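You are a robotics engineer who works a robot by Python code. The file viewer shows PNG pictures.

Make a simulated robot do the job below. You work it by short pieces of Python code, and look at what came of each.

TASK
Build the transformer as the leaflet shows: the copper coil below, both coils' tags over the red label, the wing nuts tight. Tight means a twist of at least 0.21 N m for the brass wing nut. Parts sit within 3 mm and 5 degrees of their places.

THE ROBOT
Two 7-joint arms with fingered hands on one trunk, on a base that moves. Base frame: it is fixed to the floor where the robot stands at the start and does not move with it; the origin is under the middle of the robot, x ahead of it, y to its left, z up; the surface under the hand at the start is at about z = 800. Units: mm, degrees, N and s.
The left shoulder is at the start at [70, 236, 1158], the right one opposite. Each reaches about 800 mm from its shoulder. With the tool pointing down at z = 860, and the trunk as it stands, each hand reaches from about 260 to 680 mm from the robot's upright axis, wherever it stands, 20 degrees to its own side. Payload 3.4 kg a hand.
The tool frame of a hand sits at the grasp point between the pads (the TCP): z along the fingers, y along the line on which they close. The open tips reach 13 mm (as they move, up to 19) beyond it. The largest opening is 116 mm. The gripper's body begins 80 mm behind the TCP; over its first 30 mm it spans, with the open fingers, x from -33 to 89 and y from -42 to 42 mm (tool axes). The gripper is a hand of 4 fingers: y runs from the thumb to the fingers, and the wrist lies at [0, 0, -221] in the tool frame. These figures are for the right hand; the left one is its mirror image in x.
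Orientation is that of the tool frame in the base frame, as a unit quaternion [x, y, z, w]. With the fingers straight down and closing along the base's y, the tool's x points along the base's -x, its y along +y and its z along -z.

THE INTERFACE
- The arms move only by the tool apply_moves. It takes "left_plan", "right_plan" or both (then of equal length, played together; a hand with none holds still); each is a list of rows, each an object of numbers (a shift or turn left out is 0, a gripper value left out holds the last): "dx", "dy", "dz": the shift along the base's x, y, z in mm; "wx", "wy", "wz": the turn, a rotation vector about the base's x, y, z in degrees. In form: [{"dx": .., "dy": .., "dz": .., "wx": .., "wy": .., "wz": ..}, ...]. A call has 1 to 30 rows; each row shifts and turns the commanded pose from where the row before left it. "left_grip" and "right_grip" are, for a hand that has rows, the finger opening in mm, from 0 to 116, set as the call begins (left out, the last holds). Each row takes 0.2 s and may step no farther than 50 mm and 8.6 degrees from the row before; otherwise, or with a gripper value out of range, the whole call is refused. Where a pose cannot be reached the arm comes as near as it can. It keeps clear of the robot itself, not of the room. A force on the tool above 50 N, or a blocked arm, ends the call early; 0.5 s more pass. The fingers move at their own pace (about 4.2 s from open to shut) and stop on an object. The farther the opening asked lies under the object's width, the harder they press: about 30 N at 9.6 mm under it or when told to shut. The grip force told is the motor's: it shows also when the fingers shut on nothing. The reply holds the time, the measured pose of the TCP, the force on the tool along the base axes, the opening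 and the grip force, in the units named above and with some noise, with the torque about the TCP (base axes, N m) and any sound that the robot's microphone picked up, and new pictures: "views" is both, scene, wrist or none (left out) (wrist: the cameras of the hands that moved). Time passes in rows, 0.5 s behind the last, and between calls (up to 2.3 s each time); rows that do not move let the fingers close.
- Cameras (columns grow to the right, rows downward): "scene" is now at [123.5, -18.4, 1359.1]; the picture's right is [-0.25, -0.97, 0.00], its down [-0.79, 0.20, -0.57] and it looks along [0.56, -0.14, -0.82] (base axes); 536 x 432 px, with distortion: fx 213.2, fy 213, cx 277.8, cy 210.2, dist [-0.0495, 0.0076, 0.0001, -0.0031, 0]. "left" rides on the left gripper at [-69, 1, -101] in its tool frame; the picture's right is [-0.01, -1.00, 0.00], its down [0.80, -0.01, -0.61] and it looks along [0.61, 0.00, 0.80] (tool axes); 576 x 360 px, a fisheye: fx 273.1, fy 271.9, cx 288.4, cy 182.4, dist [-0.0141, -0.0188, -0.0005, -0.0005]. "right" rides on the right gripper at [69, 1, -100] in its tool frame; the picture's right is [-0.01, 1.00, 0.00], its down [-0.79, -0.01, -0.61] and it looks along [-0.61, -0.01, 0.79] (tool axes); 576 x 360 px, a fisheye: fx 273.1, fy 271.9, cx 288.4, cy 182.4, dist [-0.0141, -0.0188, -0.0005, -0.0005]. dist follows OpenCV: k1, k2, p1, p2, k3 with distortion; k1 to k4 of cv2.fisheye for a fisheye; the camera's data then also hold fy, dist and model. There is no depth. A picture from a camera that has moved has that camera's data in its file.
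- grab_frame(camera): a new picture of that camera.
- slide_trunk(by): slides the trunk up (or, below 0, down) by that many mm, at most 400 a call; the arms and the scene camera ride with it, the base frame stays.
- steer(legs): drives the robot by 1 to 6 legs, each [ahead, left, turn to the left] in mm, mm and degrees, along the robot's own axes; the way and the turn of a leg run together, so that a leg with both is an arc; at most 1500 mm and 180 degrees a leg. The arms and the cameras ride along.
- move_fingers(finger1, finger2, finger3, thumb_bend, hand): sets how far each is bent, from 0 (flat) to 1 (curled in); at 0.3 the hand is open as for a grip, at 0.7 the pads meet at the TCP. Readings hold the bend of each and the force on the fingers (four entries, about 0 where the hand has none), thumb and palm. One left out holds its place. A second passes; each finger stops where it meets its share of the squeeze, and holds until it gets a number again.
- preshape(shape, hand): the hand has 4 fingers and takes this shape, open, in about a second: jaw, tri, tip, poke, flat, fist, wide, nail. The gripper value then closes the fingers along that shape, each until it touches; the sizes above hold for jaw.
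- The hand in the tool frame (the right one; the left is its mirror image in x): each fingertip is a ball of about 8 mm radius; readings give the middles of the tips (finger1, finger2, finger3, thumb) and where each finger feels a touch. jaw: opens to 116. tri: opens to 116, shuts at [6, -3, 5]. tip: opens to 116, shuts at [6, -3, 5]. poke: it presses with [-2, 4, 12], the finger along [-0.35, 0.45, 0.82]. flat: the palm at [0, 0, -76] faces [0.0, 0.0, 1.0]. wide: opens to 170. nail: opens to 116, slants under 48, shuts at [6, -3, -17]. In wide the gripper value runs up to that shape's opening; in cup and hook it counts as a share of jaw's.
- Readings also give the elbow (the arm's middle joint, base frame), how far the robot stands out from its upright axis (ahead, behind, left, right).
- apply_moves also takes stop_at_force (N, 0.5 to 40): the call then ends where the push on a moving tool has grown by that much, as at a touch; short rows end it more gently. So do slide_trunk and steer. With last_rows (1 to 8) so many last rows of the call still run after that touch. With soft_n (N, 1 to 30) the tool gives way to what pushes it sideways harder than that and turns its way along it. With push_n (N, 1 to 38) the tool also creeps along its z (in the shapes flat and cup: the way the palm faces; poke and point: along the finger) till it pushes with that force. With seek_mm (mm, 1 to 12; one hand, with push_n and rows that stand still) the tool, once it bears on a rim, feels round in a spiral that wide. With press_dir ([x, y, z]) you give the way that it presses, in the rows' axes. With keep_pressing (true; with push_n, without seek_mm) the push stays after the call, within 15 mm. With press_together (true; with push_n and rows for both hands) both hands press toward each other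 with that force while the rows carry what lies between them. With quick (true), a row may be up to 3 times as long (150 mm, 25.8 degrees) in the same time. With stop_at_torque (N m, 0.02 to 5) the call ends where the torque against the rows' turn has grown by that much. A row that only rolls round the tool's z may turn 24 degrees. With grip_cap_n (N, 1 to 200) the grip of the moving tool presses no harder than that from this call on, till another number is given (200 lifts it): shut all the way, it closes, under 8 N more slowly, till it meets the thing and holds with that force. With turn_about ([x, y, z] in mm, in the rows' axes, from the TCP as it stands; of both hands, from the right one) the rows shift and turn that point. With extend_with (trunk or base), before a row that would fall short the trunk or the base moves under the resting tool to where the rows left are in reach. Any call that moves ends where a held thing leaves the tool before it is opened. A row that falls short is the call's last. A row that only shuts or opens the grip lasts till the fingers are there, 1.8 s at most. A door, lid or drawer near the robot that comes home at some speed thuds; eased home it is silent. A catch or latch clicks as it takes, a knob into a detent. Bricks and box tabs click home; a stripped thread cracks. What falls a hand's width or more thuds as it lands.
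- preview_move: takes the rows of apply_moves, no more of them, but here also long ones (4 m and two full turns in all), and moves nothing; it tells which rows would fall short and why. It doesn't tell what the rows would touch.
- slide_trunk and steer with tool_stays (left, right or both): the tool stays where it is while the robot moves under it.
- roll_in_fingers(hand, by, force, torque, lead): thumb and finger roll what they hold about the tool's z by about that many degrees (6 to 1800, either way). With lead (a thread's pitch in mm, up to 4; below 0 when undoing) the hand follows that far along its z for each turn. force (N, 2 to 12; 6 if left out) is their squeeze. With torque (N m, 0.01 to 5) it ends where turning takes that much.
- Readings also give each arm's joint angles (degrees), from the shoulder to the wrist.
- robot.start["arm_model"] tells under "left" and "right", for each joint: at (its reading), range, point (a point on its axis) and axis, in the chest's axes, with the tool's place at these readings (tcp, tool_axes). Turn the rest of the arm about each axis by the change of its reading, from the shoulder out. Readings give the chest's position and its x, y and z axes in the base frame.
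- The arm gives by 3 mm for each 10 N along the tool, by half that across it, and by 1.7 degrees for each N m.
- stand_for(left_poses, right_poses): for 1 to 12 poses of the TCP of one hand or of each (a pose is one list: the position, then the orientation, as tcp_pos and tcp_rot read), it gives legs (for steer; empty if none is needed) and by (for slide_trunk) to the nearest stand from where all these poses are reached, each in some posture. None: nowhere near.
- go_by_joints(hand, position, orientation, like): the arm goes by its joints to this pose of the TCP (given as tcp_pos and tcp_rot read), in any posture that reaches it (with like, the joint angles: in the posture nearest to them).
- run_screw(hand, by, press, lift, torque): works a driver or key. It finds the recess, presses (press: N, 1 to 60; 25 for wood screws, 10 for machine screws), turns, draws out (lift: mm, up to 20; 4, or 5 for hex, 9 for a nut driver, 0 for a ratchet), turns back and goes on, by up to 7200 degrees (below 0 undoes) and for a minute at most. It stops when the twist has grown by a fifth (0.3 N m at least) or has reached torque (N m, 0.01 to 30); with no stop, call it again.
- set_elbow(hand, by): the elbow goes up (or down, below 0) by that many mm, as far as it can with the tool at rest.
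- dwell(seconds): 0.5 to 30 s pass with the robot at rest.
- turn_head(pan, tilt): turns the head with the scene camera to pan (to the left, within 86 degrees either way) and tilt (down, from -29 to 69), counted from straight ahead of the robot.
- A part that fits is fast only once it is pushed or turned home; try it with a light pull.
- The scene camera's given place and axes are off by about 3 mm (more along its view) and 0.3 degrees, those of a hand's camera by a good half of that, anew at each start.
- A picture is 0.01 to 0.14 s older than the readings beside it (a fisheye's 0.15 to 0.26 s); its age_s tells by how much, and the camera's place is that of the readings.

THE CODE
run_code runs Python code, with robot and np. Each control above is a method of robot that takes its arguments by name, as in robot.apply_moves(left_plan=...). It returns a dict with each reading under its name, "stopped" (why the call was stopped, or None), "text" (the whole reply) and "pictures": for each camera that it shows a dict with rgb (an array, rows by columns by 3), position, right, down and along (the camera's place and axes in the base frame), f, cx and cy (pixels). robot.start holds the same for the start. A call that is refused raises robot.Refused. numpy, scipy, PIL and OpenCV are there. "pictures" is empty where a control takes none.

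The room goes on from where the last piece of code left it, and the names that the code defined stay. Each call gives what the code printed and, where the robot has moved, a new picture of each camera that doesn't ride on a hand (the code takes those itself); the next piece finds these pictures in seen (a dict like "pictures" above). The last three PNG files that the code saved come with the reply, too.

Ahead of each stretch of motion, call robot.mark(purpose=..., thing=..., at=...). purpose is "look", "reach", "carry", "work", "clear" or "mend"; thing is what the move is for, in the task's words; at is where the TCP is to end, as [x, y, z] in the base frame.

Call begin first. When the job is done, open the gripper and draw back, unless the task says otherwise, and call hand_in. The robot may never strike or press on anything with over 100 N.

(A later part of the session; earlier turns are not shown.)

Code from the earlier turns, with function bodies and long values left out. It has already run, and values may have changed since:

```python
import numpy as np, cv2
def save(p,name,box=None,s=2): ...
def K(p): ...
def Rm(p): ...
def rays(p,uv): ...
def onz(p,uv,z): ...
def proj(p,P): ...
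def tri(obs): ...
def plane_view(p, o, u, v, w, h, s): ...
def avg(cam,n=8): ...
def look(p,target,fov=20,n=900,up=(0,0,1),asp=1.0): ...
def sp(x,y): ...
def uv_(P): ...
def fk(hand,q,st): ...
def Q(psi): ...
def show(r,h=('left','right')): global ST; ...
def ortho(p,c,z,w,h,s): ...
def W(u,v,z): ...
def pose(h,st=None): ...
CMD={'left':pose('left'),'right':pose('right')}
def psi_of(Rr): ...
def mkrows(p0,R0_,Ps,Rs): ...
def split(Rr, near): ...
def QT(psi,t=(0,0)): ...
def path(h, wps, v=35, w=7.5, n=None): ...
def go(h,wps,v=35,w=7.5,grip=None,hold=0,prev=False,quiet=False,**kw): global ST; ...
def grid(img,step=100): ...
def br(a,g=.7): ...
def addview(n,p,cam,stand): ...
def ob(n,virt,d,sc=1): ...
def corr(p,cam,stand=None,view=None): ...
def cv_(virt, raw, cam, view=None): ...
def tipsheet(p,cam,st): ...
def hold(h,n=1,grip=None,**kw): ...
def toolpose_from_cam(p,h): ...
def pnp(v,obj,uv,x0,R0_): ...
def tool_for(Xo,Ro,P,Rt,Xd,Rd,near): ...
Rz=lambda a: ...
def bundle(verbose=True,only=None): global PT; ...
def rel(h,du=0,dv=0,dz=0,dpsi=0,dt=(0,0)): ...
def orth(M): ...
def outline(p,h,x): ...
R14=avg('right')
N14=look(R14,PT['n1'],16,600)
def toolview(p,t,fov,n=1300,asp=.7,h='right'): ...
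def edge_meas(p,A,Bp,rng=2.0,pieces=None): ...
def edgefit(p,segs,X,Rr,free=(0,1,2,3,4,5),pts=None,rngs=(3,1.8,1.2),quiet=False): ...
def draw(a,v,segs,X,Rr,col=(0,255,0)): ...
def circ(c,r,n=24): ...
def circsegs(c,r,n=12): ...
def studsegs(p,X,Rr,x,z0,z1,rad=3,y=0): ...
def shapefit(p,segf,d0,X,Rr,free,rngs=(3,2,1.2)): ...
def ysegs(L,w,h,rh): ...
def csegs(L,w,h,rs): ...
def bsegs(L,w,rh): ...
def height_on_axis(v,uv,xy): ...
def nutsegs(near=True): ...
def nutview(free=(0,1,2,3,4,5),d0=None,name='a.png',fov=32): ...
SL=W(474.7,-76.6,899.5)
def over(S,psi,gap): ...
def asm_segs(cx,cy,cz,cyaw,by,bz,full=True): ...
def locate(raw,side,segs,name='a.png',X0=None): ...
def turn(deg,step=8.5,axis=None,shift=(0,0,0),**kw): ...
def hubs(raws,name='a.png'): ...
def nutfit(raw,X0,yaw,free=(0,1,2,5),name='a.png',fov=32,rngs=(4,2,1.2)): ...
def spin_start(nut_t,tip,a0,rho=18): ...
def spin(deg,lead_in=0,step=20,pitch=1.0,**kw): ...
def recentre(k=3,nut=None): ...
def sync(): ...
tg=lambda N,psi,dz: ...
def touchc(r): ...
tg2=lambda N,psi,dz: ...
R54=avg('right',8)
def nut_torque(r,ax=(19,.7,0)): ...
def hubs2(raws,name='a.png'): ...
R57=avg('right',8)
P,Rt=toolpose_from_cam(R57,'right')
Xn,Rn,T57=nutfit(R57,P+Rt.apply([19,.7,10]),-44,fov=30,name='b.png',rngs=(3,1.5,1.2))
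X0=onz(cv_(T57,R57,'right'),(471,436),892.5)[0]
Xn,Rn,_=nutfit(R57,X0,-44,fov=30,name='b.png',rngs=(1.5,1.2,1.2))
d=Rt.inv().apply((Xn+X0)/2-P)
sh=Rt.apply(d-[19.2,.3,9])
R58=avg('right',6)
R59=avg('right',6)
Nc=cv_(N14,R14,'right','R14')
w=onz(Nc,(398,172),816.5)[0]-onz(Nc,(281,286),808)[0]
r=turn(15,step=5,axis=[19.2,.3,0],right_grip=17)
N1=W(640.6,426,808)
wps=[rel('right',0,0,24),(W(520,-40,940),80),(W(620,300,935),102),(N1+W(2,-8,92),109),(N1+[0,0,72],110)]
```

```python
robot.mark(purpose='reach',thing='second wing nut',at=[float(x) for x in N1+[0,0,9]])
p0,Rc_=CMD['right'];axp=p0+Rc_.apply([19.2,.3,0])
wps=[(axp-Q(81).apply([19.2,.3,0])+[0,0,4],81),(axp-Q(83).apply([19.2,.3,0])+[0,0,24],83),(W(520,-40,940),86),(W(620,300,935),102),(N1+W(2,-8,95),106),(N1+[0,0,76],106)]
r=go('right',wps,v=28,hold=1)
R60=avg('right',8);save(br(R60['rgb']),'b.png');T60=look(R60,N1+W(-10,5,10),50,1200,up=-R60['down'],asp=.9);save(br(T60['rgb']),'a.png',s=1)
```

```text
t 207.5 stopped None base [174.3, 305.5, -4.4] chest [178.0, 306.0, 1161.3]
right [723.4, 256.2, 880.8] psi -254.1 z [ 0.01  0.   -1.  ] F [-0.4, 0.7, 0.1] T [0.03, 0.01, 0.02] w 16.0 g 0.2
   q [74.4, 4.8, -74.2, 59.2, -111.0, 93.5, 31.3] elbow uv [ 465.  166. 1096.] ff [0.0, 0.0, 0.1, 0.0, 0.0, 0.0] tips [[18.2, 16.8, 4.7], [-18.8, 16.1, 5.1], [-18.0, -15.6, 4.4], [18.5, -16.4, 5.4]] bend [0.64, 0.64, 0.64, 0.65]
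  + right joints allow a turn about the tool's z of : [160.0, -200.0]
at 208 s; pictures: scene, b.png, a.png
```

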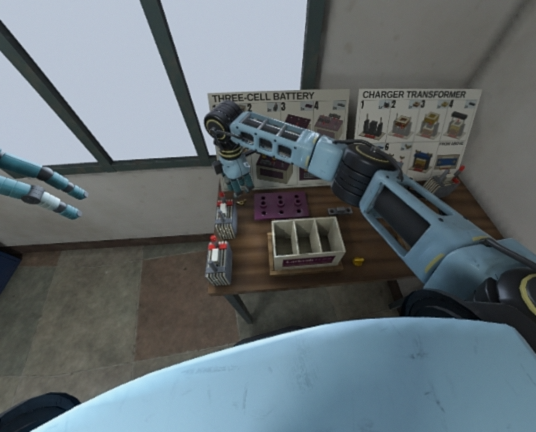

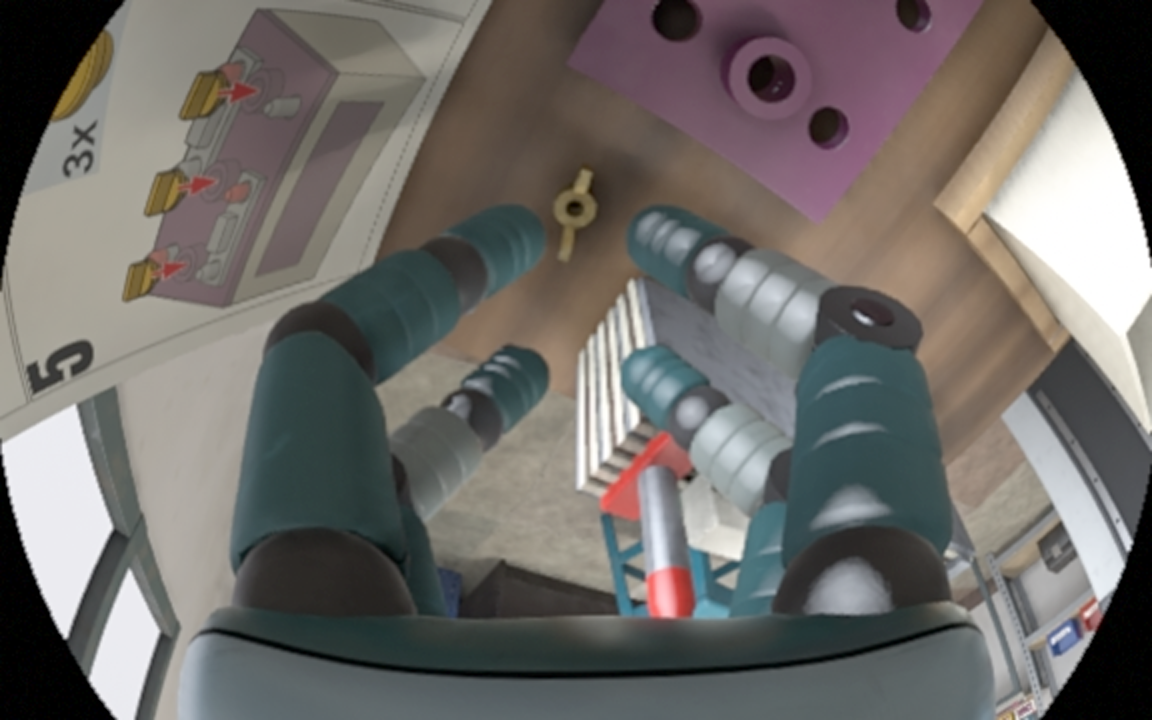

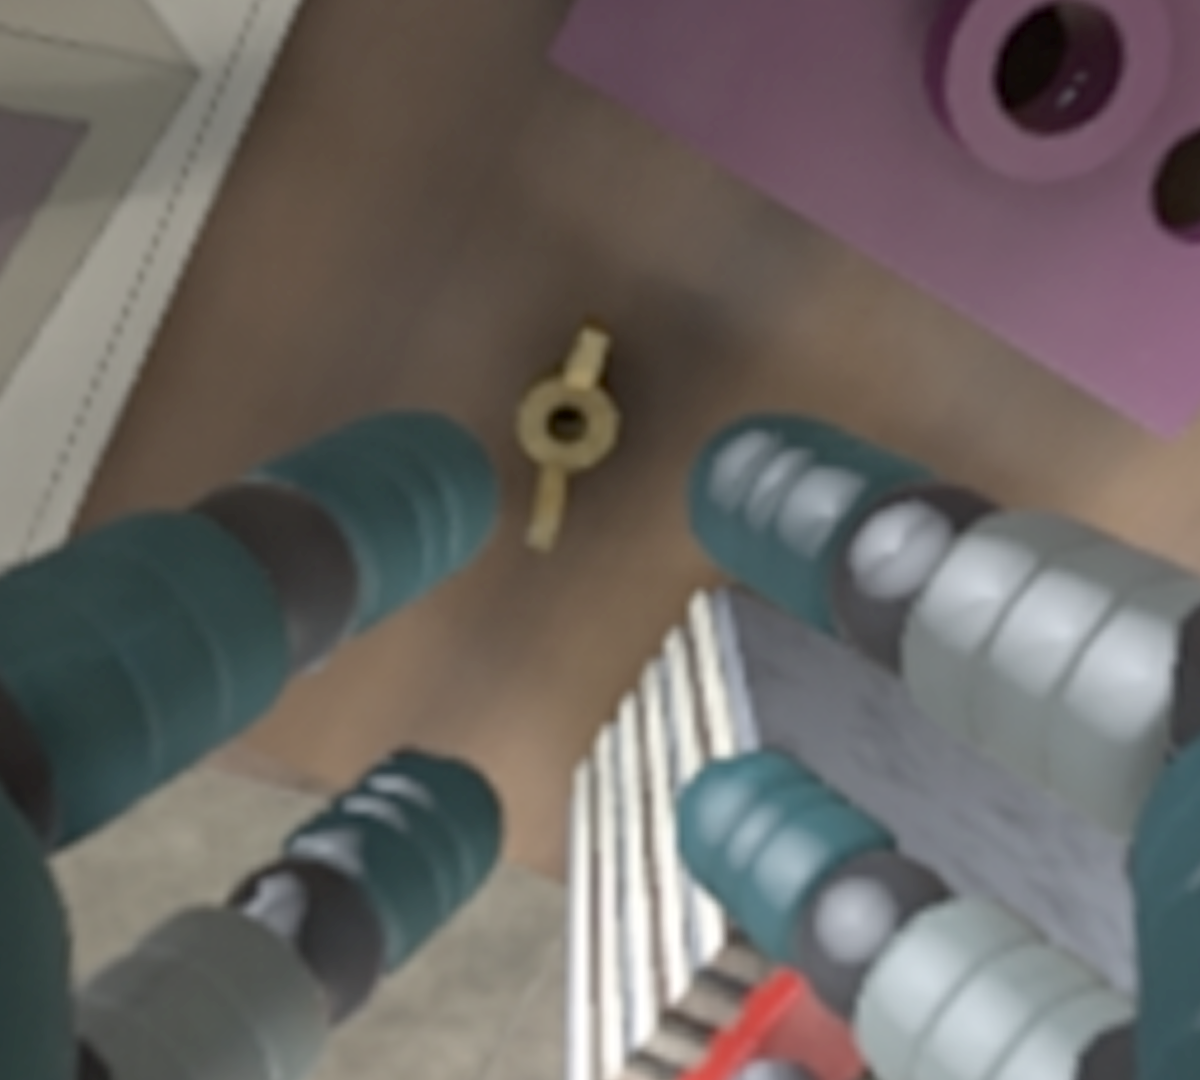

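```python
Tc=cv_(T60,R60,'right');P,Rt=toolpose_from_cam(R60,'right')
X0=onz(Tc,(568,423),808)[0];print(uv_(X0),uv_([P,pose('right')[0],CMD['right'][0]]))
w=onz(Tc,[(597,332),(540,548)],816.7);wd=np.degrees(np.arctan2(*(w[1]-w[0])[[1,0]]));print('wing',wd,np.linalg.norm(w[1]-w[0]),uv_(w.mean(0)))
pk=onz(Tc,[(724,586),(700,590),(668,628)],800);print(uv_(pk))
for ps in(wd,100,103,106): print(ps,Q(ps).inv().apply(np.r_[pk,[PT['p1red']]]-X0)[:,:2].ravel())
print('lid',uv_(onz(Tc,[(550,62),(1169,441)],817.5)))
```

```text
[[640.96 425.34 808.  ]] [[639.44 423.56 881.8 ]
 [640.67 422.48 880.8 ]
 [640.6  426.   884.  ]]
wing 91.8881777574269 33.10942917871242 [[641.05 425.14 816.7 ]]
[[603.94 439.92 800.  ]
 [606.91 442.46 800.  ]
 [607.68 451.06 800.  ]]
91.8881777574269 [-24.1   31.65 -25.74  28.11 -33.81  25.02 -49.86  36.43]
100 [-28.33  27.94 -29.45  24.19 -37.    20.   -54.51  29.03]
103 [-29.75  26.41 -30.68  22.62 -38.    18.04 -55.95  26.13]
106 [-31.09  24.82 -31.82  20.98 -38.89  16.02 -57.24  23.17]
lid [[667.47 382.75 817.5 ]
 [569.41 382.93 817.5 ]]
at 208 s; pictures: none, as the robot has not moved
```

```python
tl=split(Rt,106)[1];print(tl)
r=go('right',[rel('right',1.0,2.3,-10,-1,-tl*.5),rel('right',1.0,2.3,-46,-2,-tl)],v=12,hold=1)
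R61=avg('right',8);P,Rt=toolpose_from_cam(R61,'right');Xn,Rn,T61=nutfit(R61,P+Rt.apply([0,0,27]),92,fov=36)
```

```text
[ 0.19 -0.38]
t 208.9 stopped None base [174.3, 305.5, -4.4] chest [178.0, 306.2, 1161.3]
right [724.8, 259.1, 838.0] psi -255.8 z [-0.01 -0.01 -1.  ] F [0.4, 0.1, -0.2] T [-0.03, -0.01, 0.0] w 16.0 g 0.1
   q [71.2, 2.2, -76.5, 53.4, -112.7, 88.8, 31.0] elbow uv [ 462.  176. 1079.] ff [0.0, 0.1, 0.2, 0.0, 0.0, 0.1] tips [[18.2, 16.8, 4.7], [-18.8, 16.1, 5.1], [-18.0, -15.6, 4.4], [18.5, -16.4, 5.4]] bend [0.64, 0.64, 0.64, 0.65]
  + right joints allow a turn about the tool's z of : [150.0, -200.0]
edges 16 rms 0.23 uv [642.25 427.34 805.99] rpy [ 0.    0.   90.24]
in tool [ 0.3  -0.3  32.52]
at 209 s; pictures: scene, a.png
```

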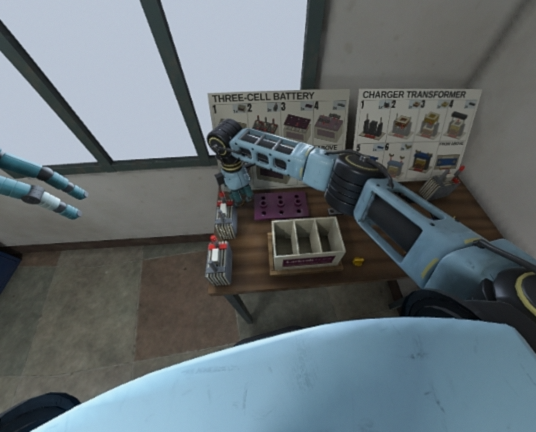

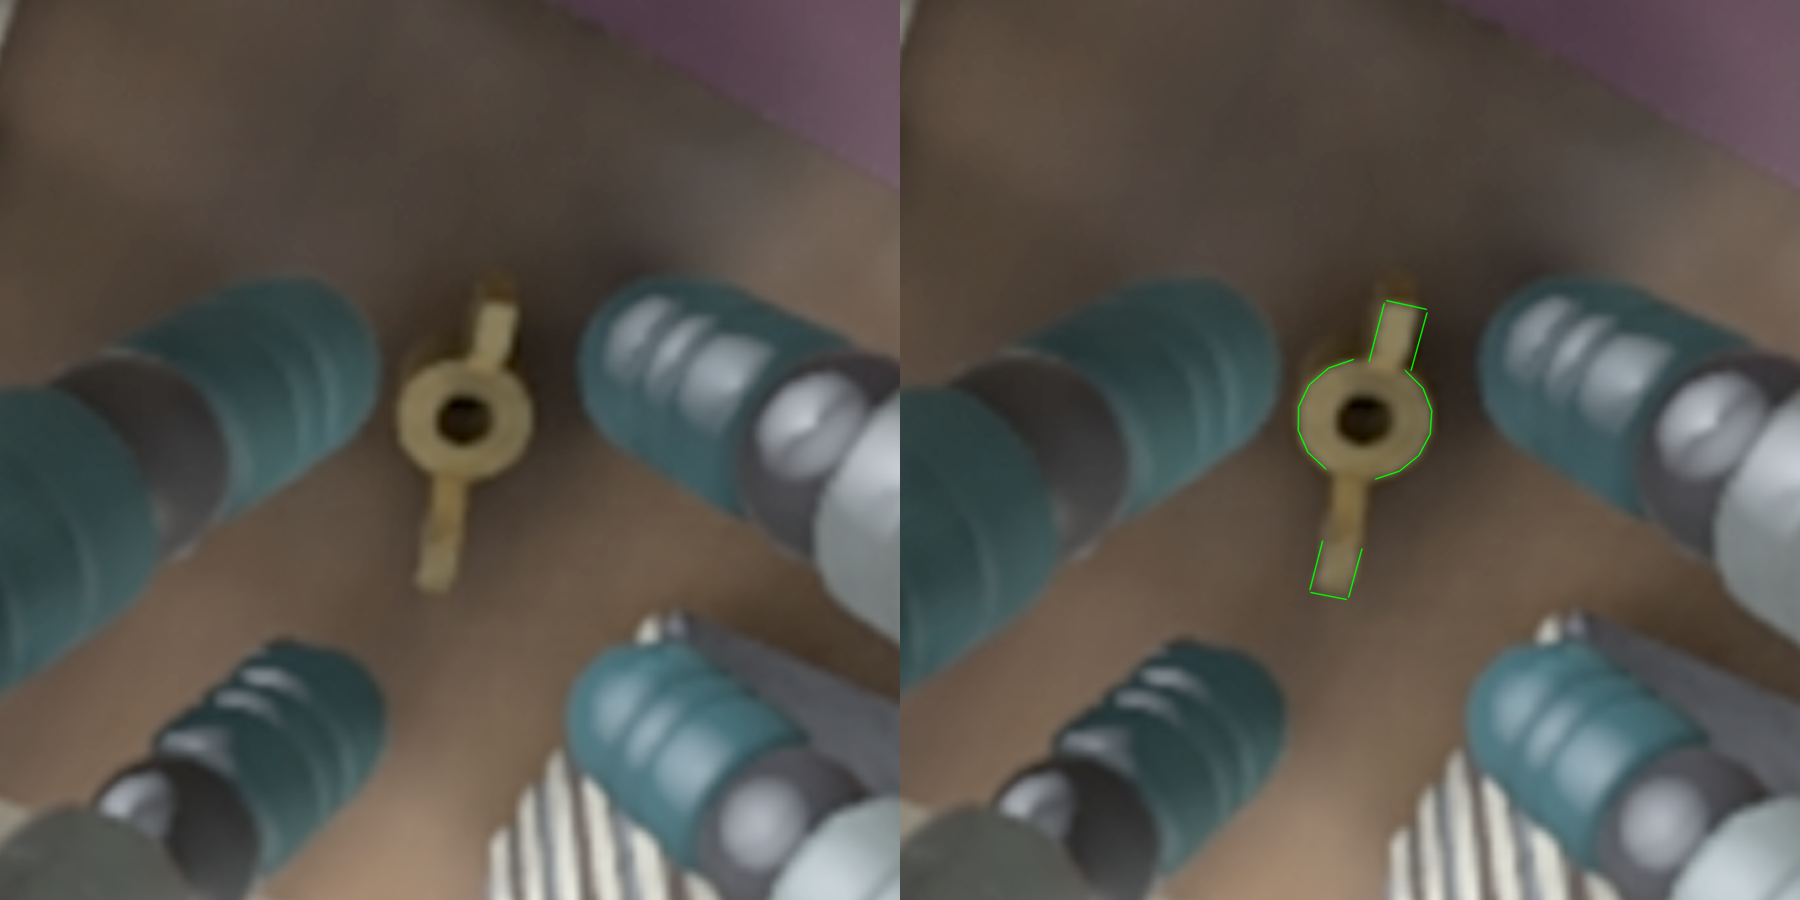

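```python
import inspect
raw=avg('right',6);P,Rt=toolpose_from_cam(raw,'right');print(P,pose('right')[0],CMD['right'][0])
Xn,Rn,T=nutfit(raw,P+Rt.apply([0.6,-0.3,31.5]),91)
print(Xn,uv_(Xn),Rn.as_rotvec(degrees=True))
save(br(raw['rgb']),'b.png',s=2)
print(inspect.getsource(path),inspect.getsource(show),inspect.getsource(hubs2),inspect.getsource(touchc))
```

```text
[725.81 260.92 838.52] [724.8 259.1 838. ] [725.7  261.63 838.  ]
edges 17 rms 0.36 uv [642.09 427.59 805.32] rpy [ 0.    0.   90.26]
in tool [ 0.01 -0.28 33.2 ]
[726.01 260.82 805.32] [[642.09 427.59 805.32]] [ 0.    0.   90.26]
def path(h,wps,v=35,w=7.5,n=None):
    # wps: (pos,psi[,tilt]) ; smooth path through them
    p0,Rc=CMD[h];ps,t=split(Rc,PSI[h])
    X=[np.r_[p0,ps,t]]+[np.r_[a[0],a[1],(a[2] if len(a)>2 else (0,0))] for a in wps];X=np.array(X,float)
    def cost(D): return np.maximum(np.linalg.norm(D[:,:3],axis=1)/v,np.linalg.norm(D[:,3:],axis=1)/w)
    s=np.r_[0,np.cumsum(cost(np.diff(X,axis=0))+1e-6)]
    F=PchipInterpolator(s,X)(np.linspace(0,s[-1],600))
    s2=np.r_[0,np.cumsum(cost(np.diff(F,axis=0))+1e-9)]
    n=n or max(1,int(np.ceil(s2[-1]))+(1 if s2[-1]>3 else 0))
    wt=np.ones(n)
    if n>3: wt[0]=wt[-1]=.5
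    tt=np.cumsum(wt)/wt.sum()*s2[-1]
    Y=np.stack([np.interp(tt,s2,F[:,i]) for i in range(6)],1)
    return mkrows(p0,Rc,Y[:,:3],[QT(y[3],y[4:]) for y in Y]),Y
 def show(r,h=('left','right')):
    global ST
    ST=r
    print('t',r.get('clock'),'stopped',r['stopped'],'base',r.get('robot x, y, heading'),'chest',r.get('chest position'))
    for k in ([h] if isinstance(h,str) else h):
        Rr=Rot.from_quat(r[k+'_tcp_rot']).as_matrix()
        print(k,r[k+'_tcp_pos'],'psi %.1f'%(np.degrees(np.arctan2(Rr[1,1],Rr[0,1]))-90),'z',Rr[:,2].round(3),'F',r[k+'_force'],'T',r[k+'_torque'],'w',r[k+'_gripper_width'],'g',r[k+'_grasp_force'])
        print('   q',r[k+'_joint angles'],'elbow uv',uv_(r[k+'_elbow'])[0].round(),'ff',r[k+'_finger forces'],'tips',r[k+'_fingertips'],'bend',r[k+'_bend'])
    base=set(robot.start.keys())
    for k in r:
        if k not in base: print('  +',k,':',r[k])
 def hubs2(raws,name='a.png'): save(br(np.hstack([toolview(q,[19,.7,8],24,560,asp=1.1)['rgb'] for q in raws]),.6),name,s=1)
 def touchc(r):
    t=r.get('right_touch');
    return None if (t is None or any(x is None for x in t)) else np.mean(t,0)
at 209 s; pictures: a.png, b.png
```

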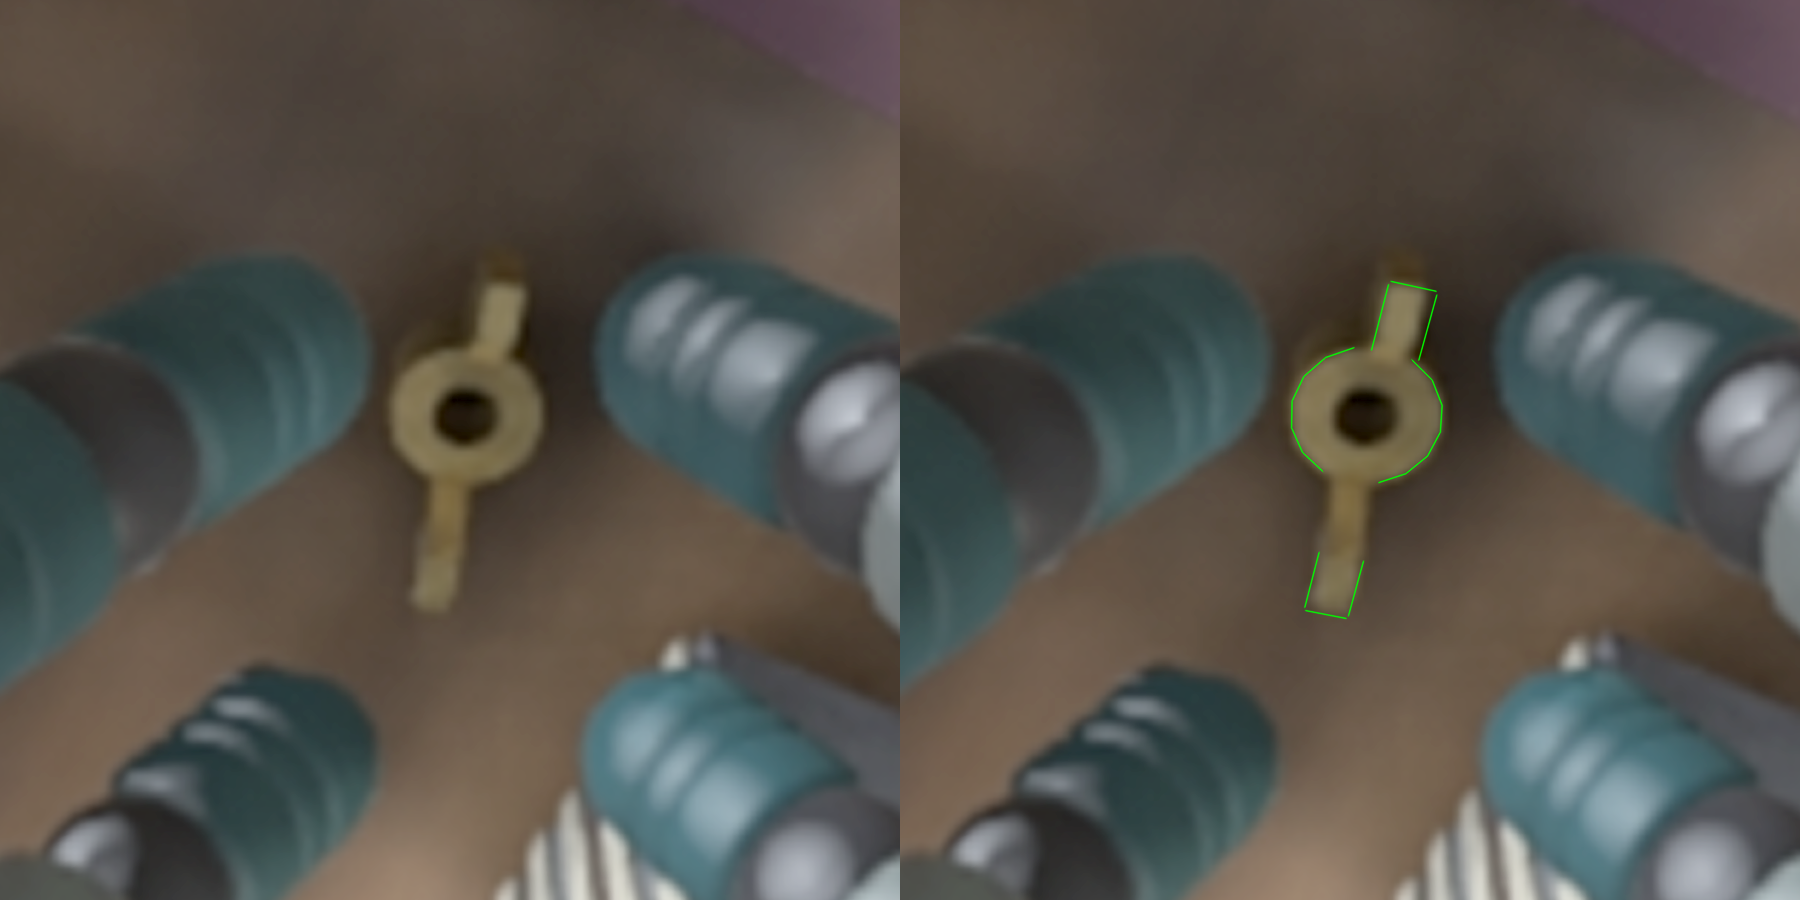

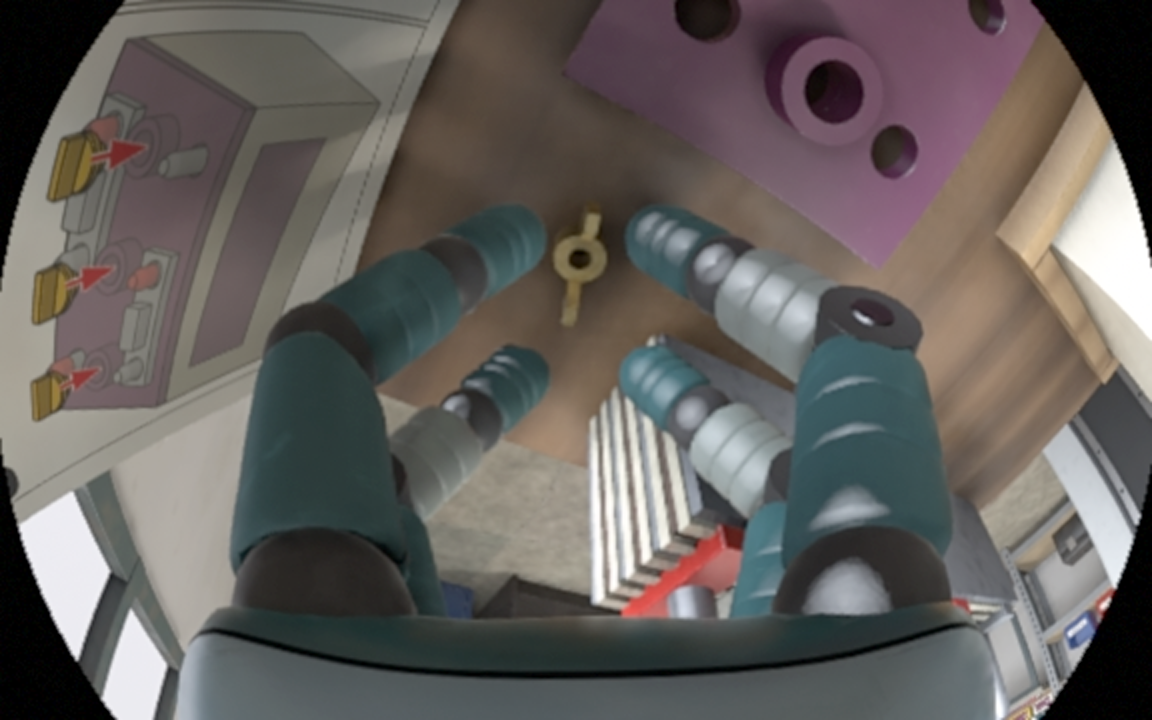

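```python
Rc=CMD['right'][1]
tgt=CMD['right'][0]+Q(104).apply([1.3,-1,0])+[0,0,-21.5]
robot.mark(purpose='reach',thing='second wing nut',at=[float(x) for x in tgt])
r=go('right',[(tgt,104,split(Rc,104)[1])],v=5,hold=1,stop_at_force=5)
raw=avg('right',6);P,Rt=toolpose_from_cam(raw,'right');print(P)
Xn,Rn,T=nutfit(raw,P+Rt.apply([0,0.7,9]),91)
```

```text
t 210.5 stopped None base [174.3, 305.5, -4.4] chest [178.0, 306.1, 1161.3]
right [727.6, 259.1, 815.9] psi -255.9 z [-0. -0. -1.] F [-0.5, -1.1, 0.7] T [0.03, 0.01, 0.03] w 16.0 g 0.0
   q [69.8, 0.6, -77.4, 49.4, -113.4, 86.0, 29.2] elbow uv [ 458.  186. 1072.] ff [0.0, 0.0, 0.1, 0.0, 0.1, 0.1] tips [[18.2, 16.8, 4.7], [-18.8, 16.1, 5.1], [-18.0, -15.6, 4.4], [18.5, -16.4, 5.4]] bend [0.64, 0.64, 0.64, 0.65]
  + right joints allow a turn about the tool's z of : [150.0, -200.0]
[727.78 260.45 815.89]
edges 16 rms 0.35 uv [641.92 426.92 807.36] rpy [ 0.    0.   90.23]
in tool [-0.31  2.07  8.54]
at 211 s; pictures: scene, a.png
```

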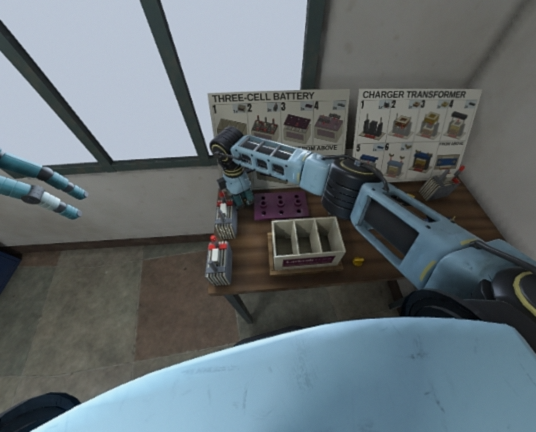

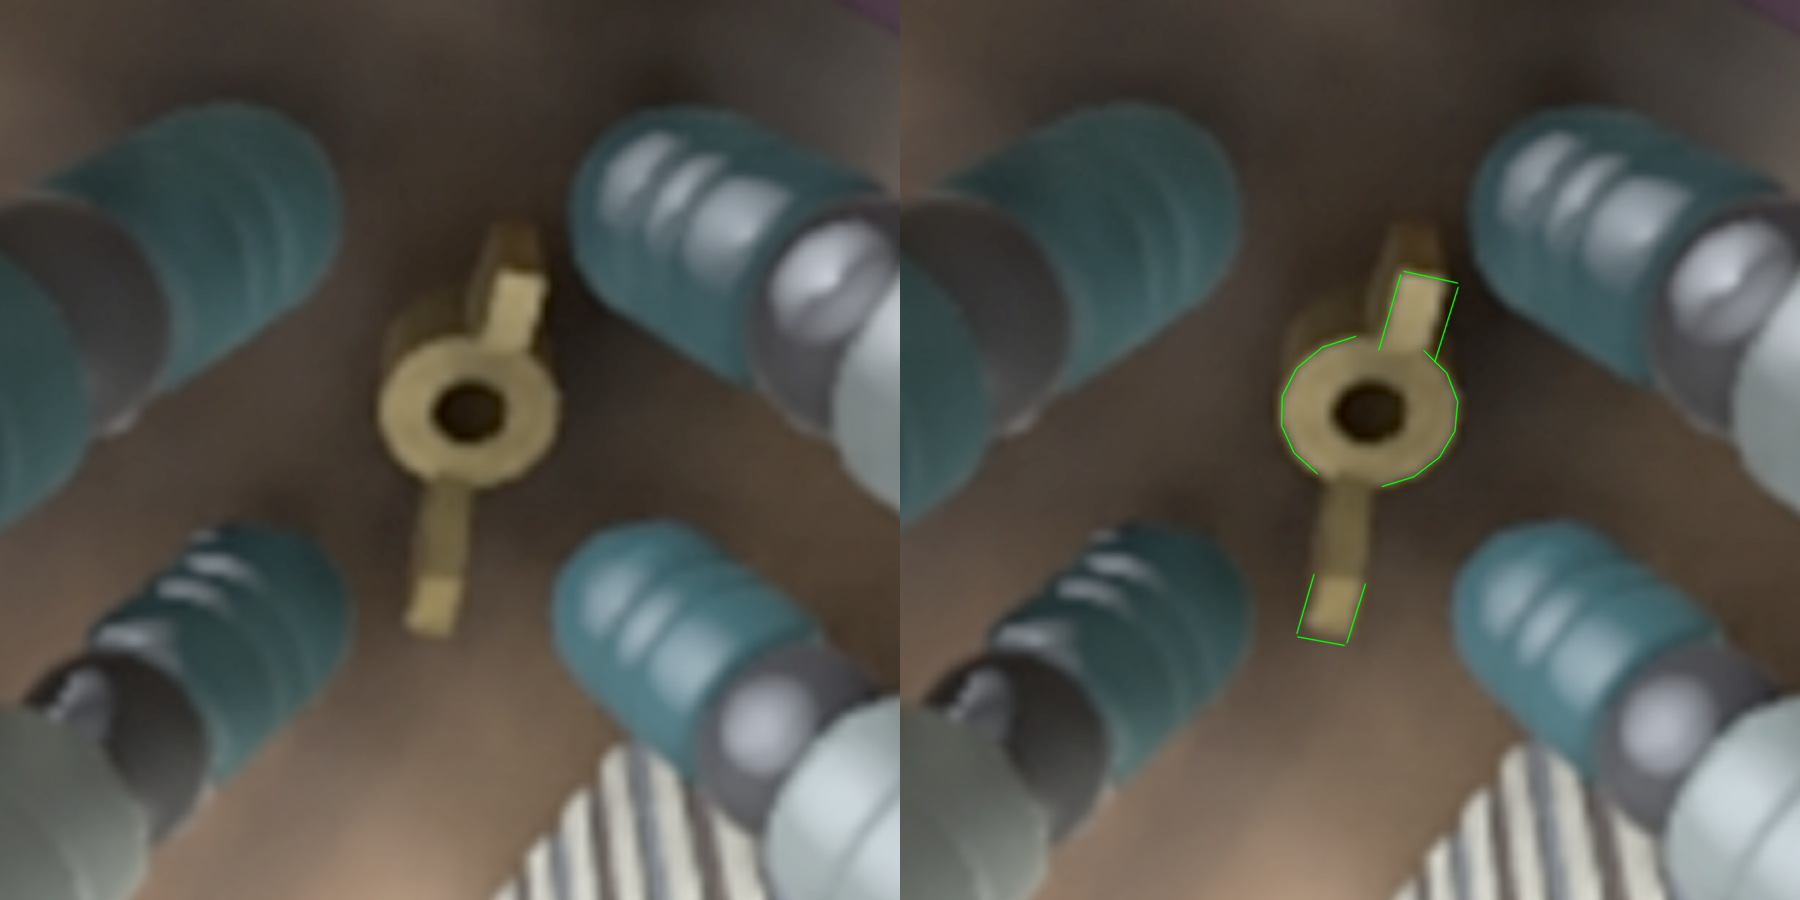

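```python
r=hold('right',1,grip=0,grip_cap_n=14)
raw=avg('right',6);P,Rt=toolpose_from_cam(raw,'right');print(P)
Xn,Rn,T=nutfit(raw,P+Rt.apply([-0.3,1.3,8.5]),104)
```

```text
t 211.8 stopped None base [174.3, 305.5, -4.4] chest [178.1, 306.1, 1161.3]
right [727.7, 259.0, 815.8] psi -255.9 z [-0.   -0.01 -1.  ] F [-1.3, -0.3, -0.6] T [-0.02, 0.0, -0.01] w 0.0 g 13.8
   q [69.8, 0.6, -77.4, 49.4, -113.4, 85.9, 29.2] elbow uv [ 458.  186. 1072.] ff [0.0, 10.1, 10.2, 0.1, 0.0, 0.1] tips [[18.7, 6.3, 4.1], [-19.2, 7.5, 4.4], [-18.6, -5.3, 3.7], [19.2, -1.7, 3.0]] bend [0.71, 0.71, 0.71, 0.71]
  + left_mean force : [-0.27, 0.11, -0.05]
  + right_mean force : [0.02, 0.14, 0.06]
  + right_touch : [None, [-19.2, 2.3, 3.5], [-19.1, -1.1, 3.1], None]
  + right joints allow a turn about the tool's z of : [150.0, -200.0]
[727.91 260.33 815.77]
edges 15 rms 0.37 uv [641.99 427.96 808.88] rpy [  0.    0.  103.3]
in tool [-1.33  1.63  6.89]
at 212 s; pictures: scene, a.png
```

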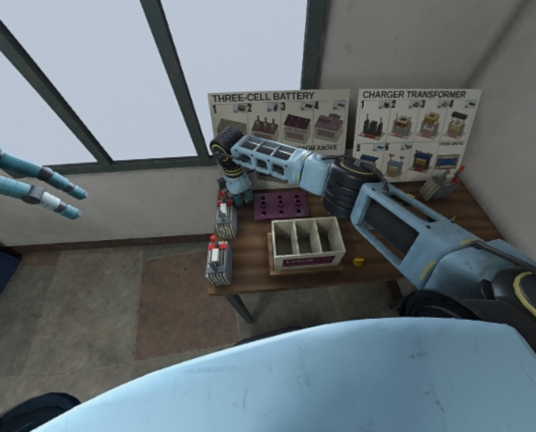

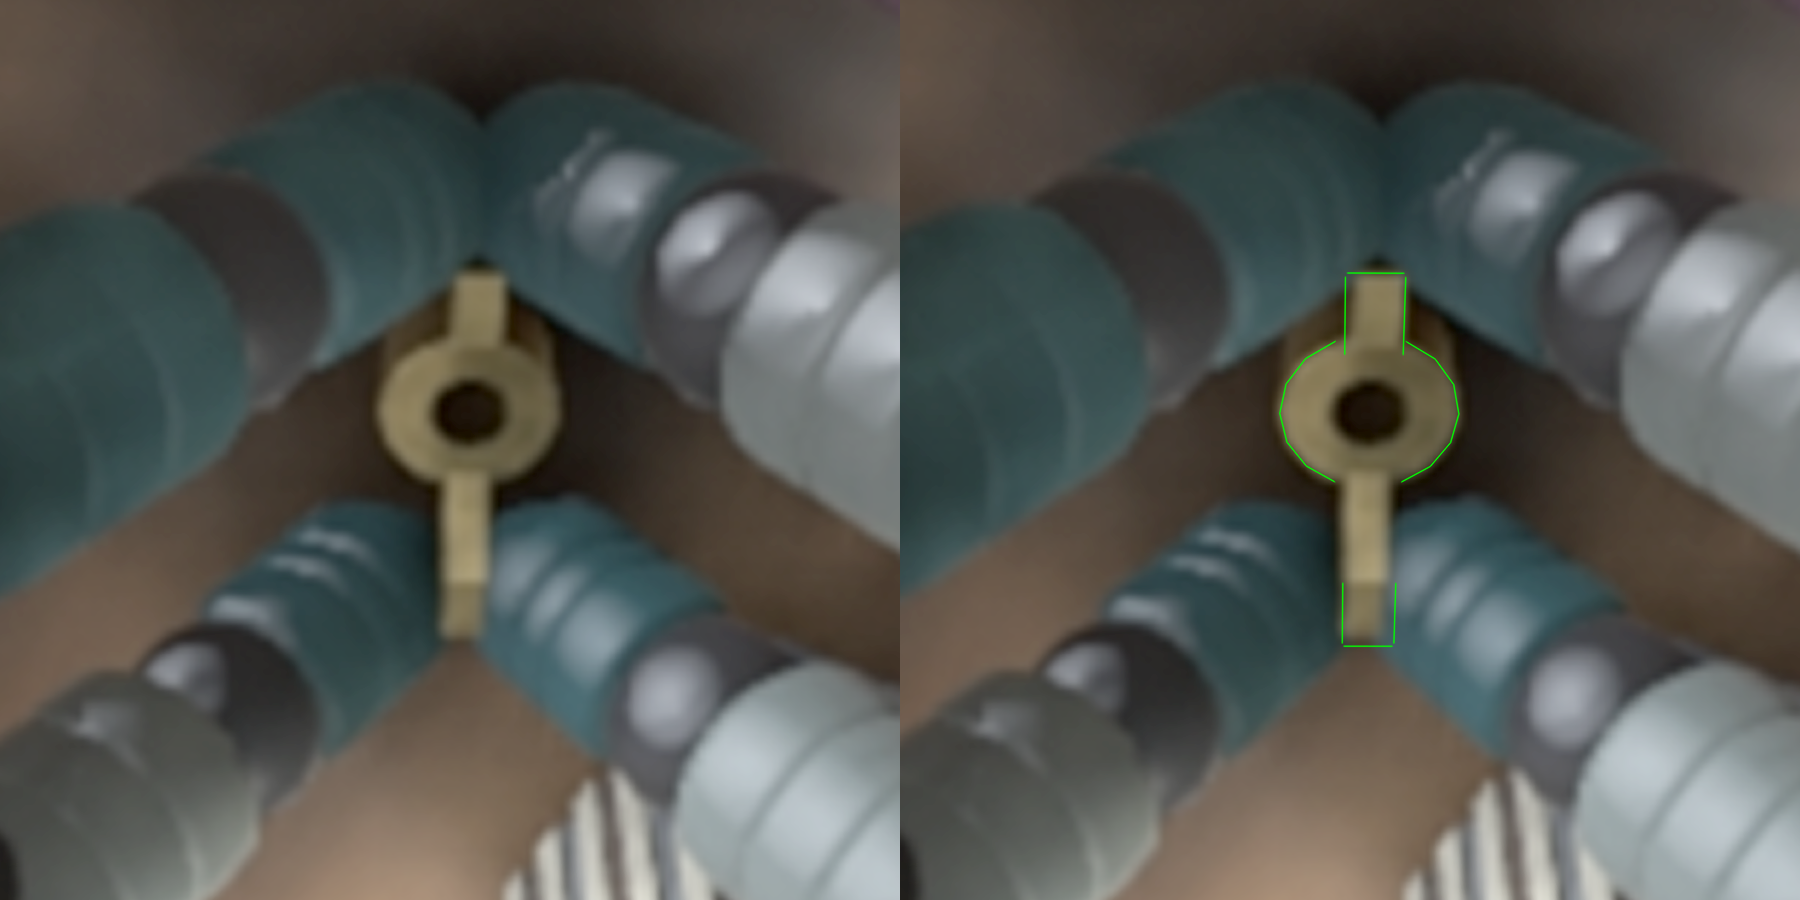

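```python
dn=np.array([-2.1,1.6,8.0])
tgt=over(SL,250,8)
robot.mark(purpose='carry',thing='second wing nut',at=[float(x) for x in over(SL,250,-9.5)])
r=go('right',[rel('right',1,-1,12),rel('right',3,-8,65)],v=14)
raw=avg('right',6);P,Rt=toolpose_from_cam(raw,'right');print(P)
Xn,Rn,T=nutfit(raw,P+Rt.apply([-1.3,1.6,7]),104)
wps=[(W(610,330,945),118),(W(520,100,965),190),(tgt+W(3,15,18),244),(tgt,250)]
go('right',wps,prev=True)
```

```text
t 213.6 stopped None base [174.3, 305.5, -4.4] chest [178.0, 306.0, 1161.3]
right [728.0, 249.8, 881.4] psi -255.9 z [-0. -0. -1.] F [-0.3, 0.0, -0.5] T [0.03, -0.02, 0.02] w 0.0 g 14.4
   q [75.0, 4.6, -74.8, 57.3, -110.3, 93.3, 31.8] elbow uv [ 464.  168. 1096.] ff [0.1, 12.4, 12.1, 0.0, 0.1, 0.1] tips [[18.7, 6.3, 4.1], [-19.2, 7.5, 4.4], [-18.6, -5.3, 3.7], [20.3, -2.3, 2.5]] bend [0.71, 0.71, 0.71, 0.7]
  + right_touch : [None, [-17.7, 1.6, 4.3], [-19.6, -0.9, 4.5], None]
  + right joints allow a turn about the tool's z of : [150.0, -200.0]
[728.1  251.31 882.43]
edges 13 rms 0.49 uv [643.32 421.73 873.83] rpy [  0.     0.   103.76]
in tool [-4.    1.37  8.59]
22 every row is in reach
right fingertips at the last pose, as now bent (base frame): [[453.0, -171.0, 919.0], [441.0, -207.0, 919.0], [429.0, -203.0, 919.0], [446.0, -167.0, 920.0]]
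at 214 s; pictures: scene, a.png
```

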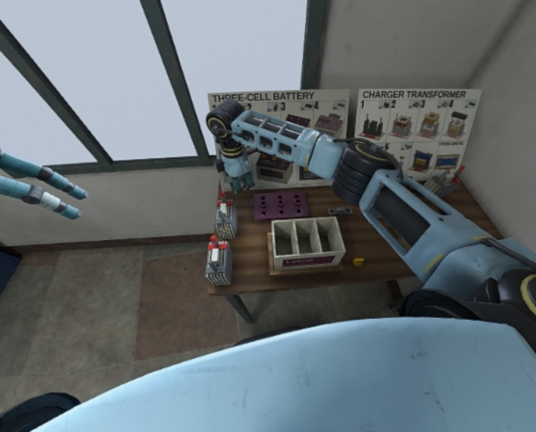

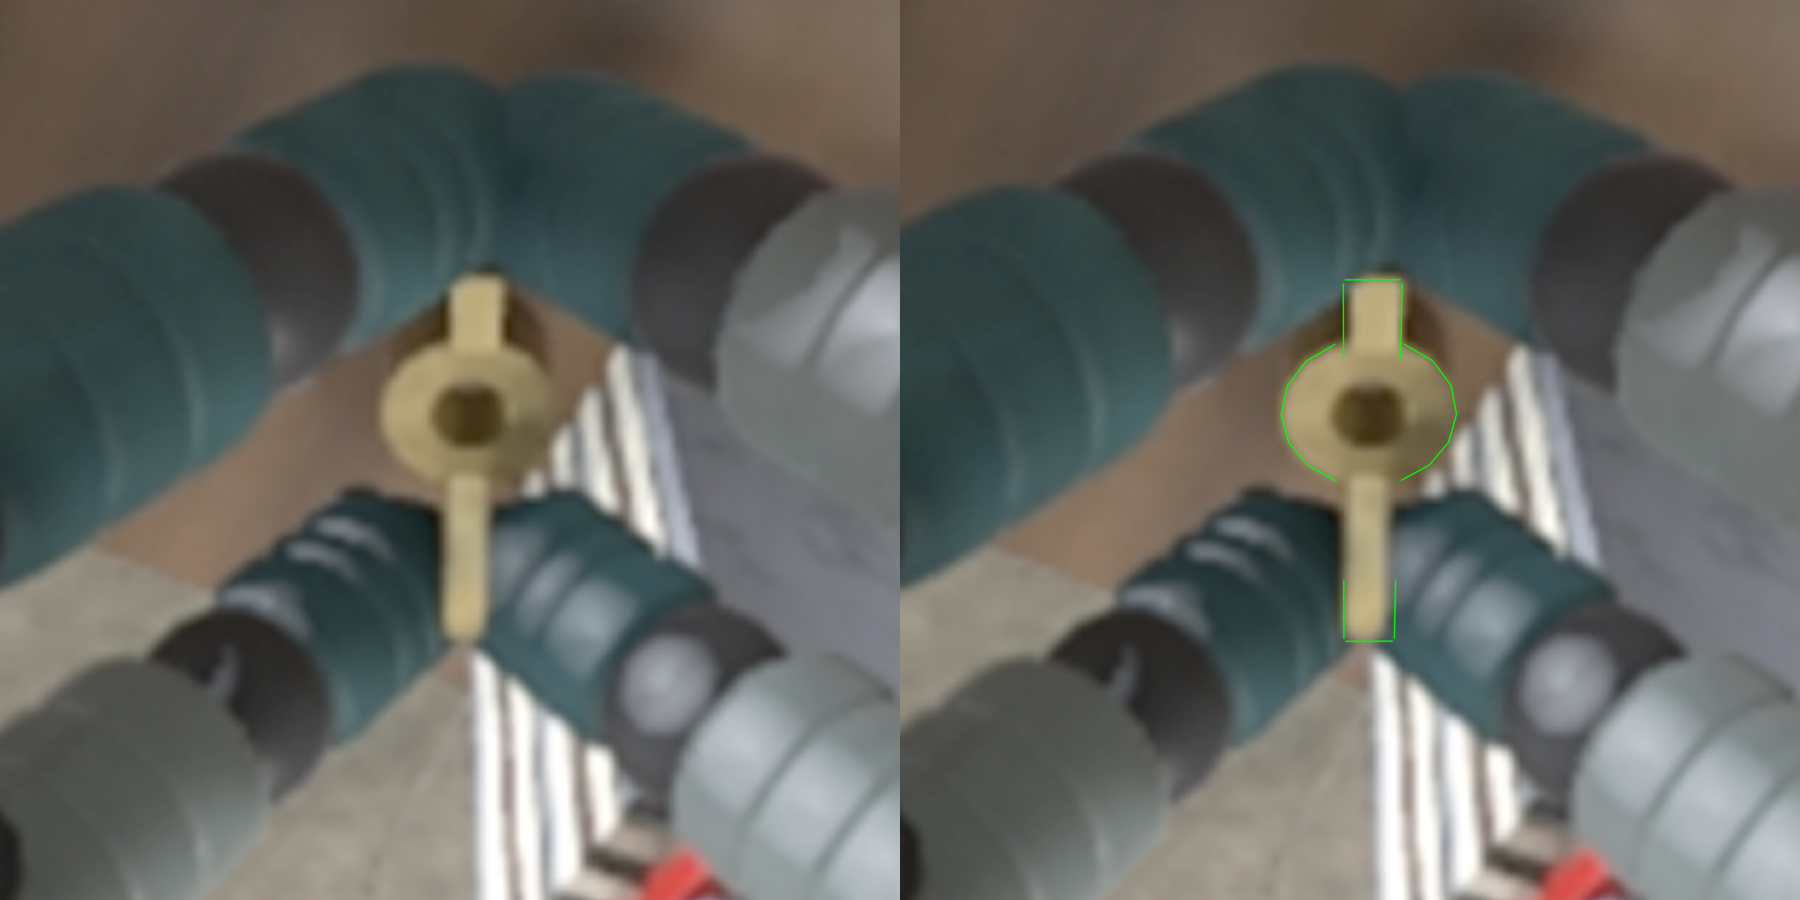

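```python
rawL=raw
raw=avg('right',10);P,Rt=toolpose_from_cam(raw,'right')
for fr in [(0,1,2,5),(0,1,2,3,4,5)]:
    Xn,Rn,T=nutfit(raw,P+Rt.apply([-3.8,1.4,8.3]),104,free=fr)
    print('axis in tool',Rt.inv().apply(Rn.apply([0,0,1])))
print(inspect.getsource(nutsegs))
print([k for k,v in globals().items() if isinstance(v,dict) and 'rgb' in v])
save(br(np.hstack([toolview(q,[0,1,8],30,800,asp=1)['rgb'] for q in (rawL,raw)]),.6),'b.png',s=1)
```

```text
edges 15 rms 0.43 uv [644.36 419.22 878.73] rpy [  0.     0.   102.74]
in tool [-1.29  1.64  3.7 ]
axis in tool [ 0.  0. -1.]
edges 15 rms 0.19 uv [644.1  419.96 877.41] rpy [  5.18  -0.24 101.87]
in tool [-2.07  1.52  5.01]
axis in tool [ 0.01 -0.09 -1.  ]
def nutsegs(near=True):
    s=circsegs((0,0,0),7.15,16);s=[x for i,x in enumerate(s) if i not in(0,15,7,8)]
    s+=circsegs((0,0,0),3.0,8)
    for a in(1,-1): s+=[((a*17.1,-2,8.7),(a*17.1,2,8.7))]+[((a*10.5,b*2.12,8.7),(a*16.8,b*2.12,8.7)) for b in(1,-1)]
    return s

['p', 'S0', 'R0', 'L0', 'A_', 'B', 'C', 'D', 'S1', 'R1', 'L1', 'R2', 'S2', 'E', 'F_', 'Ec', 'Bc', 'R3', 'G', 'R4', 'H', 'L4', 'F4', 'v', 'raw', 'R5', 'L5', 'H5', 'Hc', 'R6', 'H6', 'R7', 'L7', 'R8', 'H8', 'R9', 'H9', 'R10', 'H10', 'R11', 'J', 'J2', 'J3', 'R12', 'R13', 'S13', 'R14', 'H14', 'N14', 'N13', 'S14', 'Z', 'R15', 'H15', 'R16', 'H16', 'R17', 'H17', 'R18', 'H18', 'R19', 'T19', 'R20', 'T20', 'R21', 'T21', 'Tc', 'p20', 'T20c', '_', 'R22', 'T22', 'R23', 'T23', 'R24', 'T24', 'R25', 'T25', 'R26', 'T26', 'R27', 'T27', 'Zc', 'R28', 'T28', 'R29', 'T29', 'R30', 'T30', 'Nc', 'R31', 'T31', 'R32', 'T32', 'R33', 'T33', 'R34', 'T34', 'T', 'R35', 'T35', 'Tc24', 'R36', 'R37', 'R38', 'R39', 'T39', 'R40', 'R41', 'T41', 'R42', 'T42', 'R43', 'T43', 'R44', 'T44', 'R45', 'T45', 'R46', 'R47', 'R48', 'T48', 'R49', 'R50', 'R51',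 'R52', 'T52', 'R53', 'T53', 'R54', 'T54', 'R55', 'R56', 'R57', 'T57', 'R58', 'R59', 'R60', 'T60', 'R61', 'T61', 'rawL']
at 214 s; pictures: a.png, b.png
```

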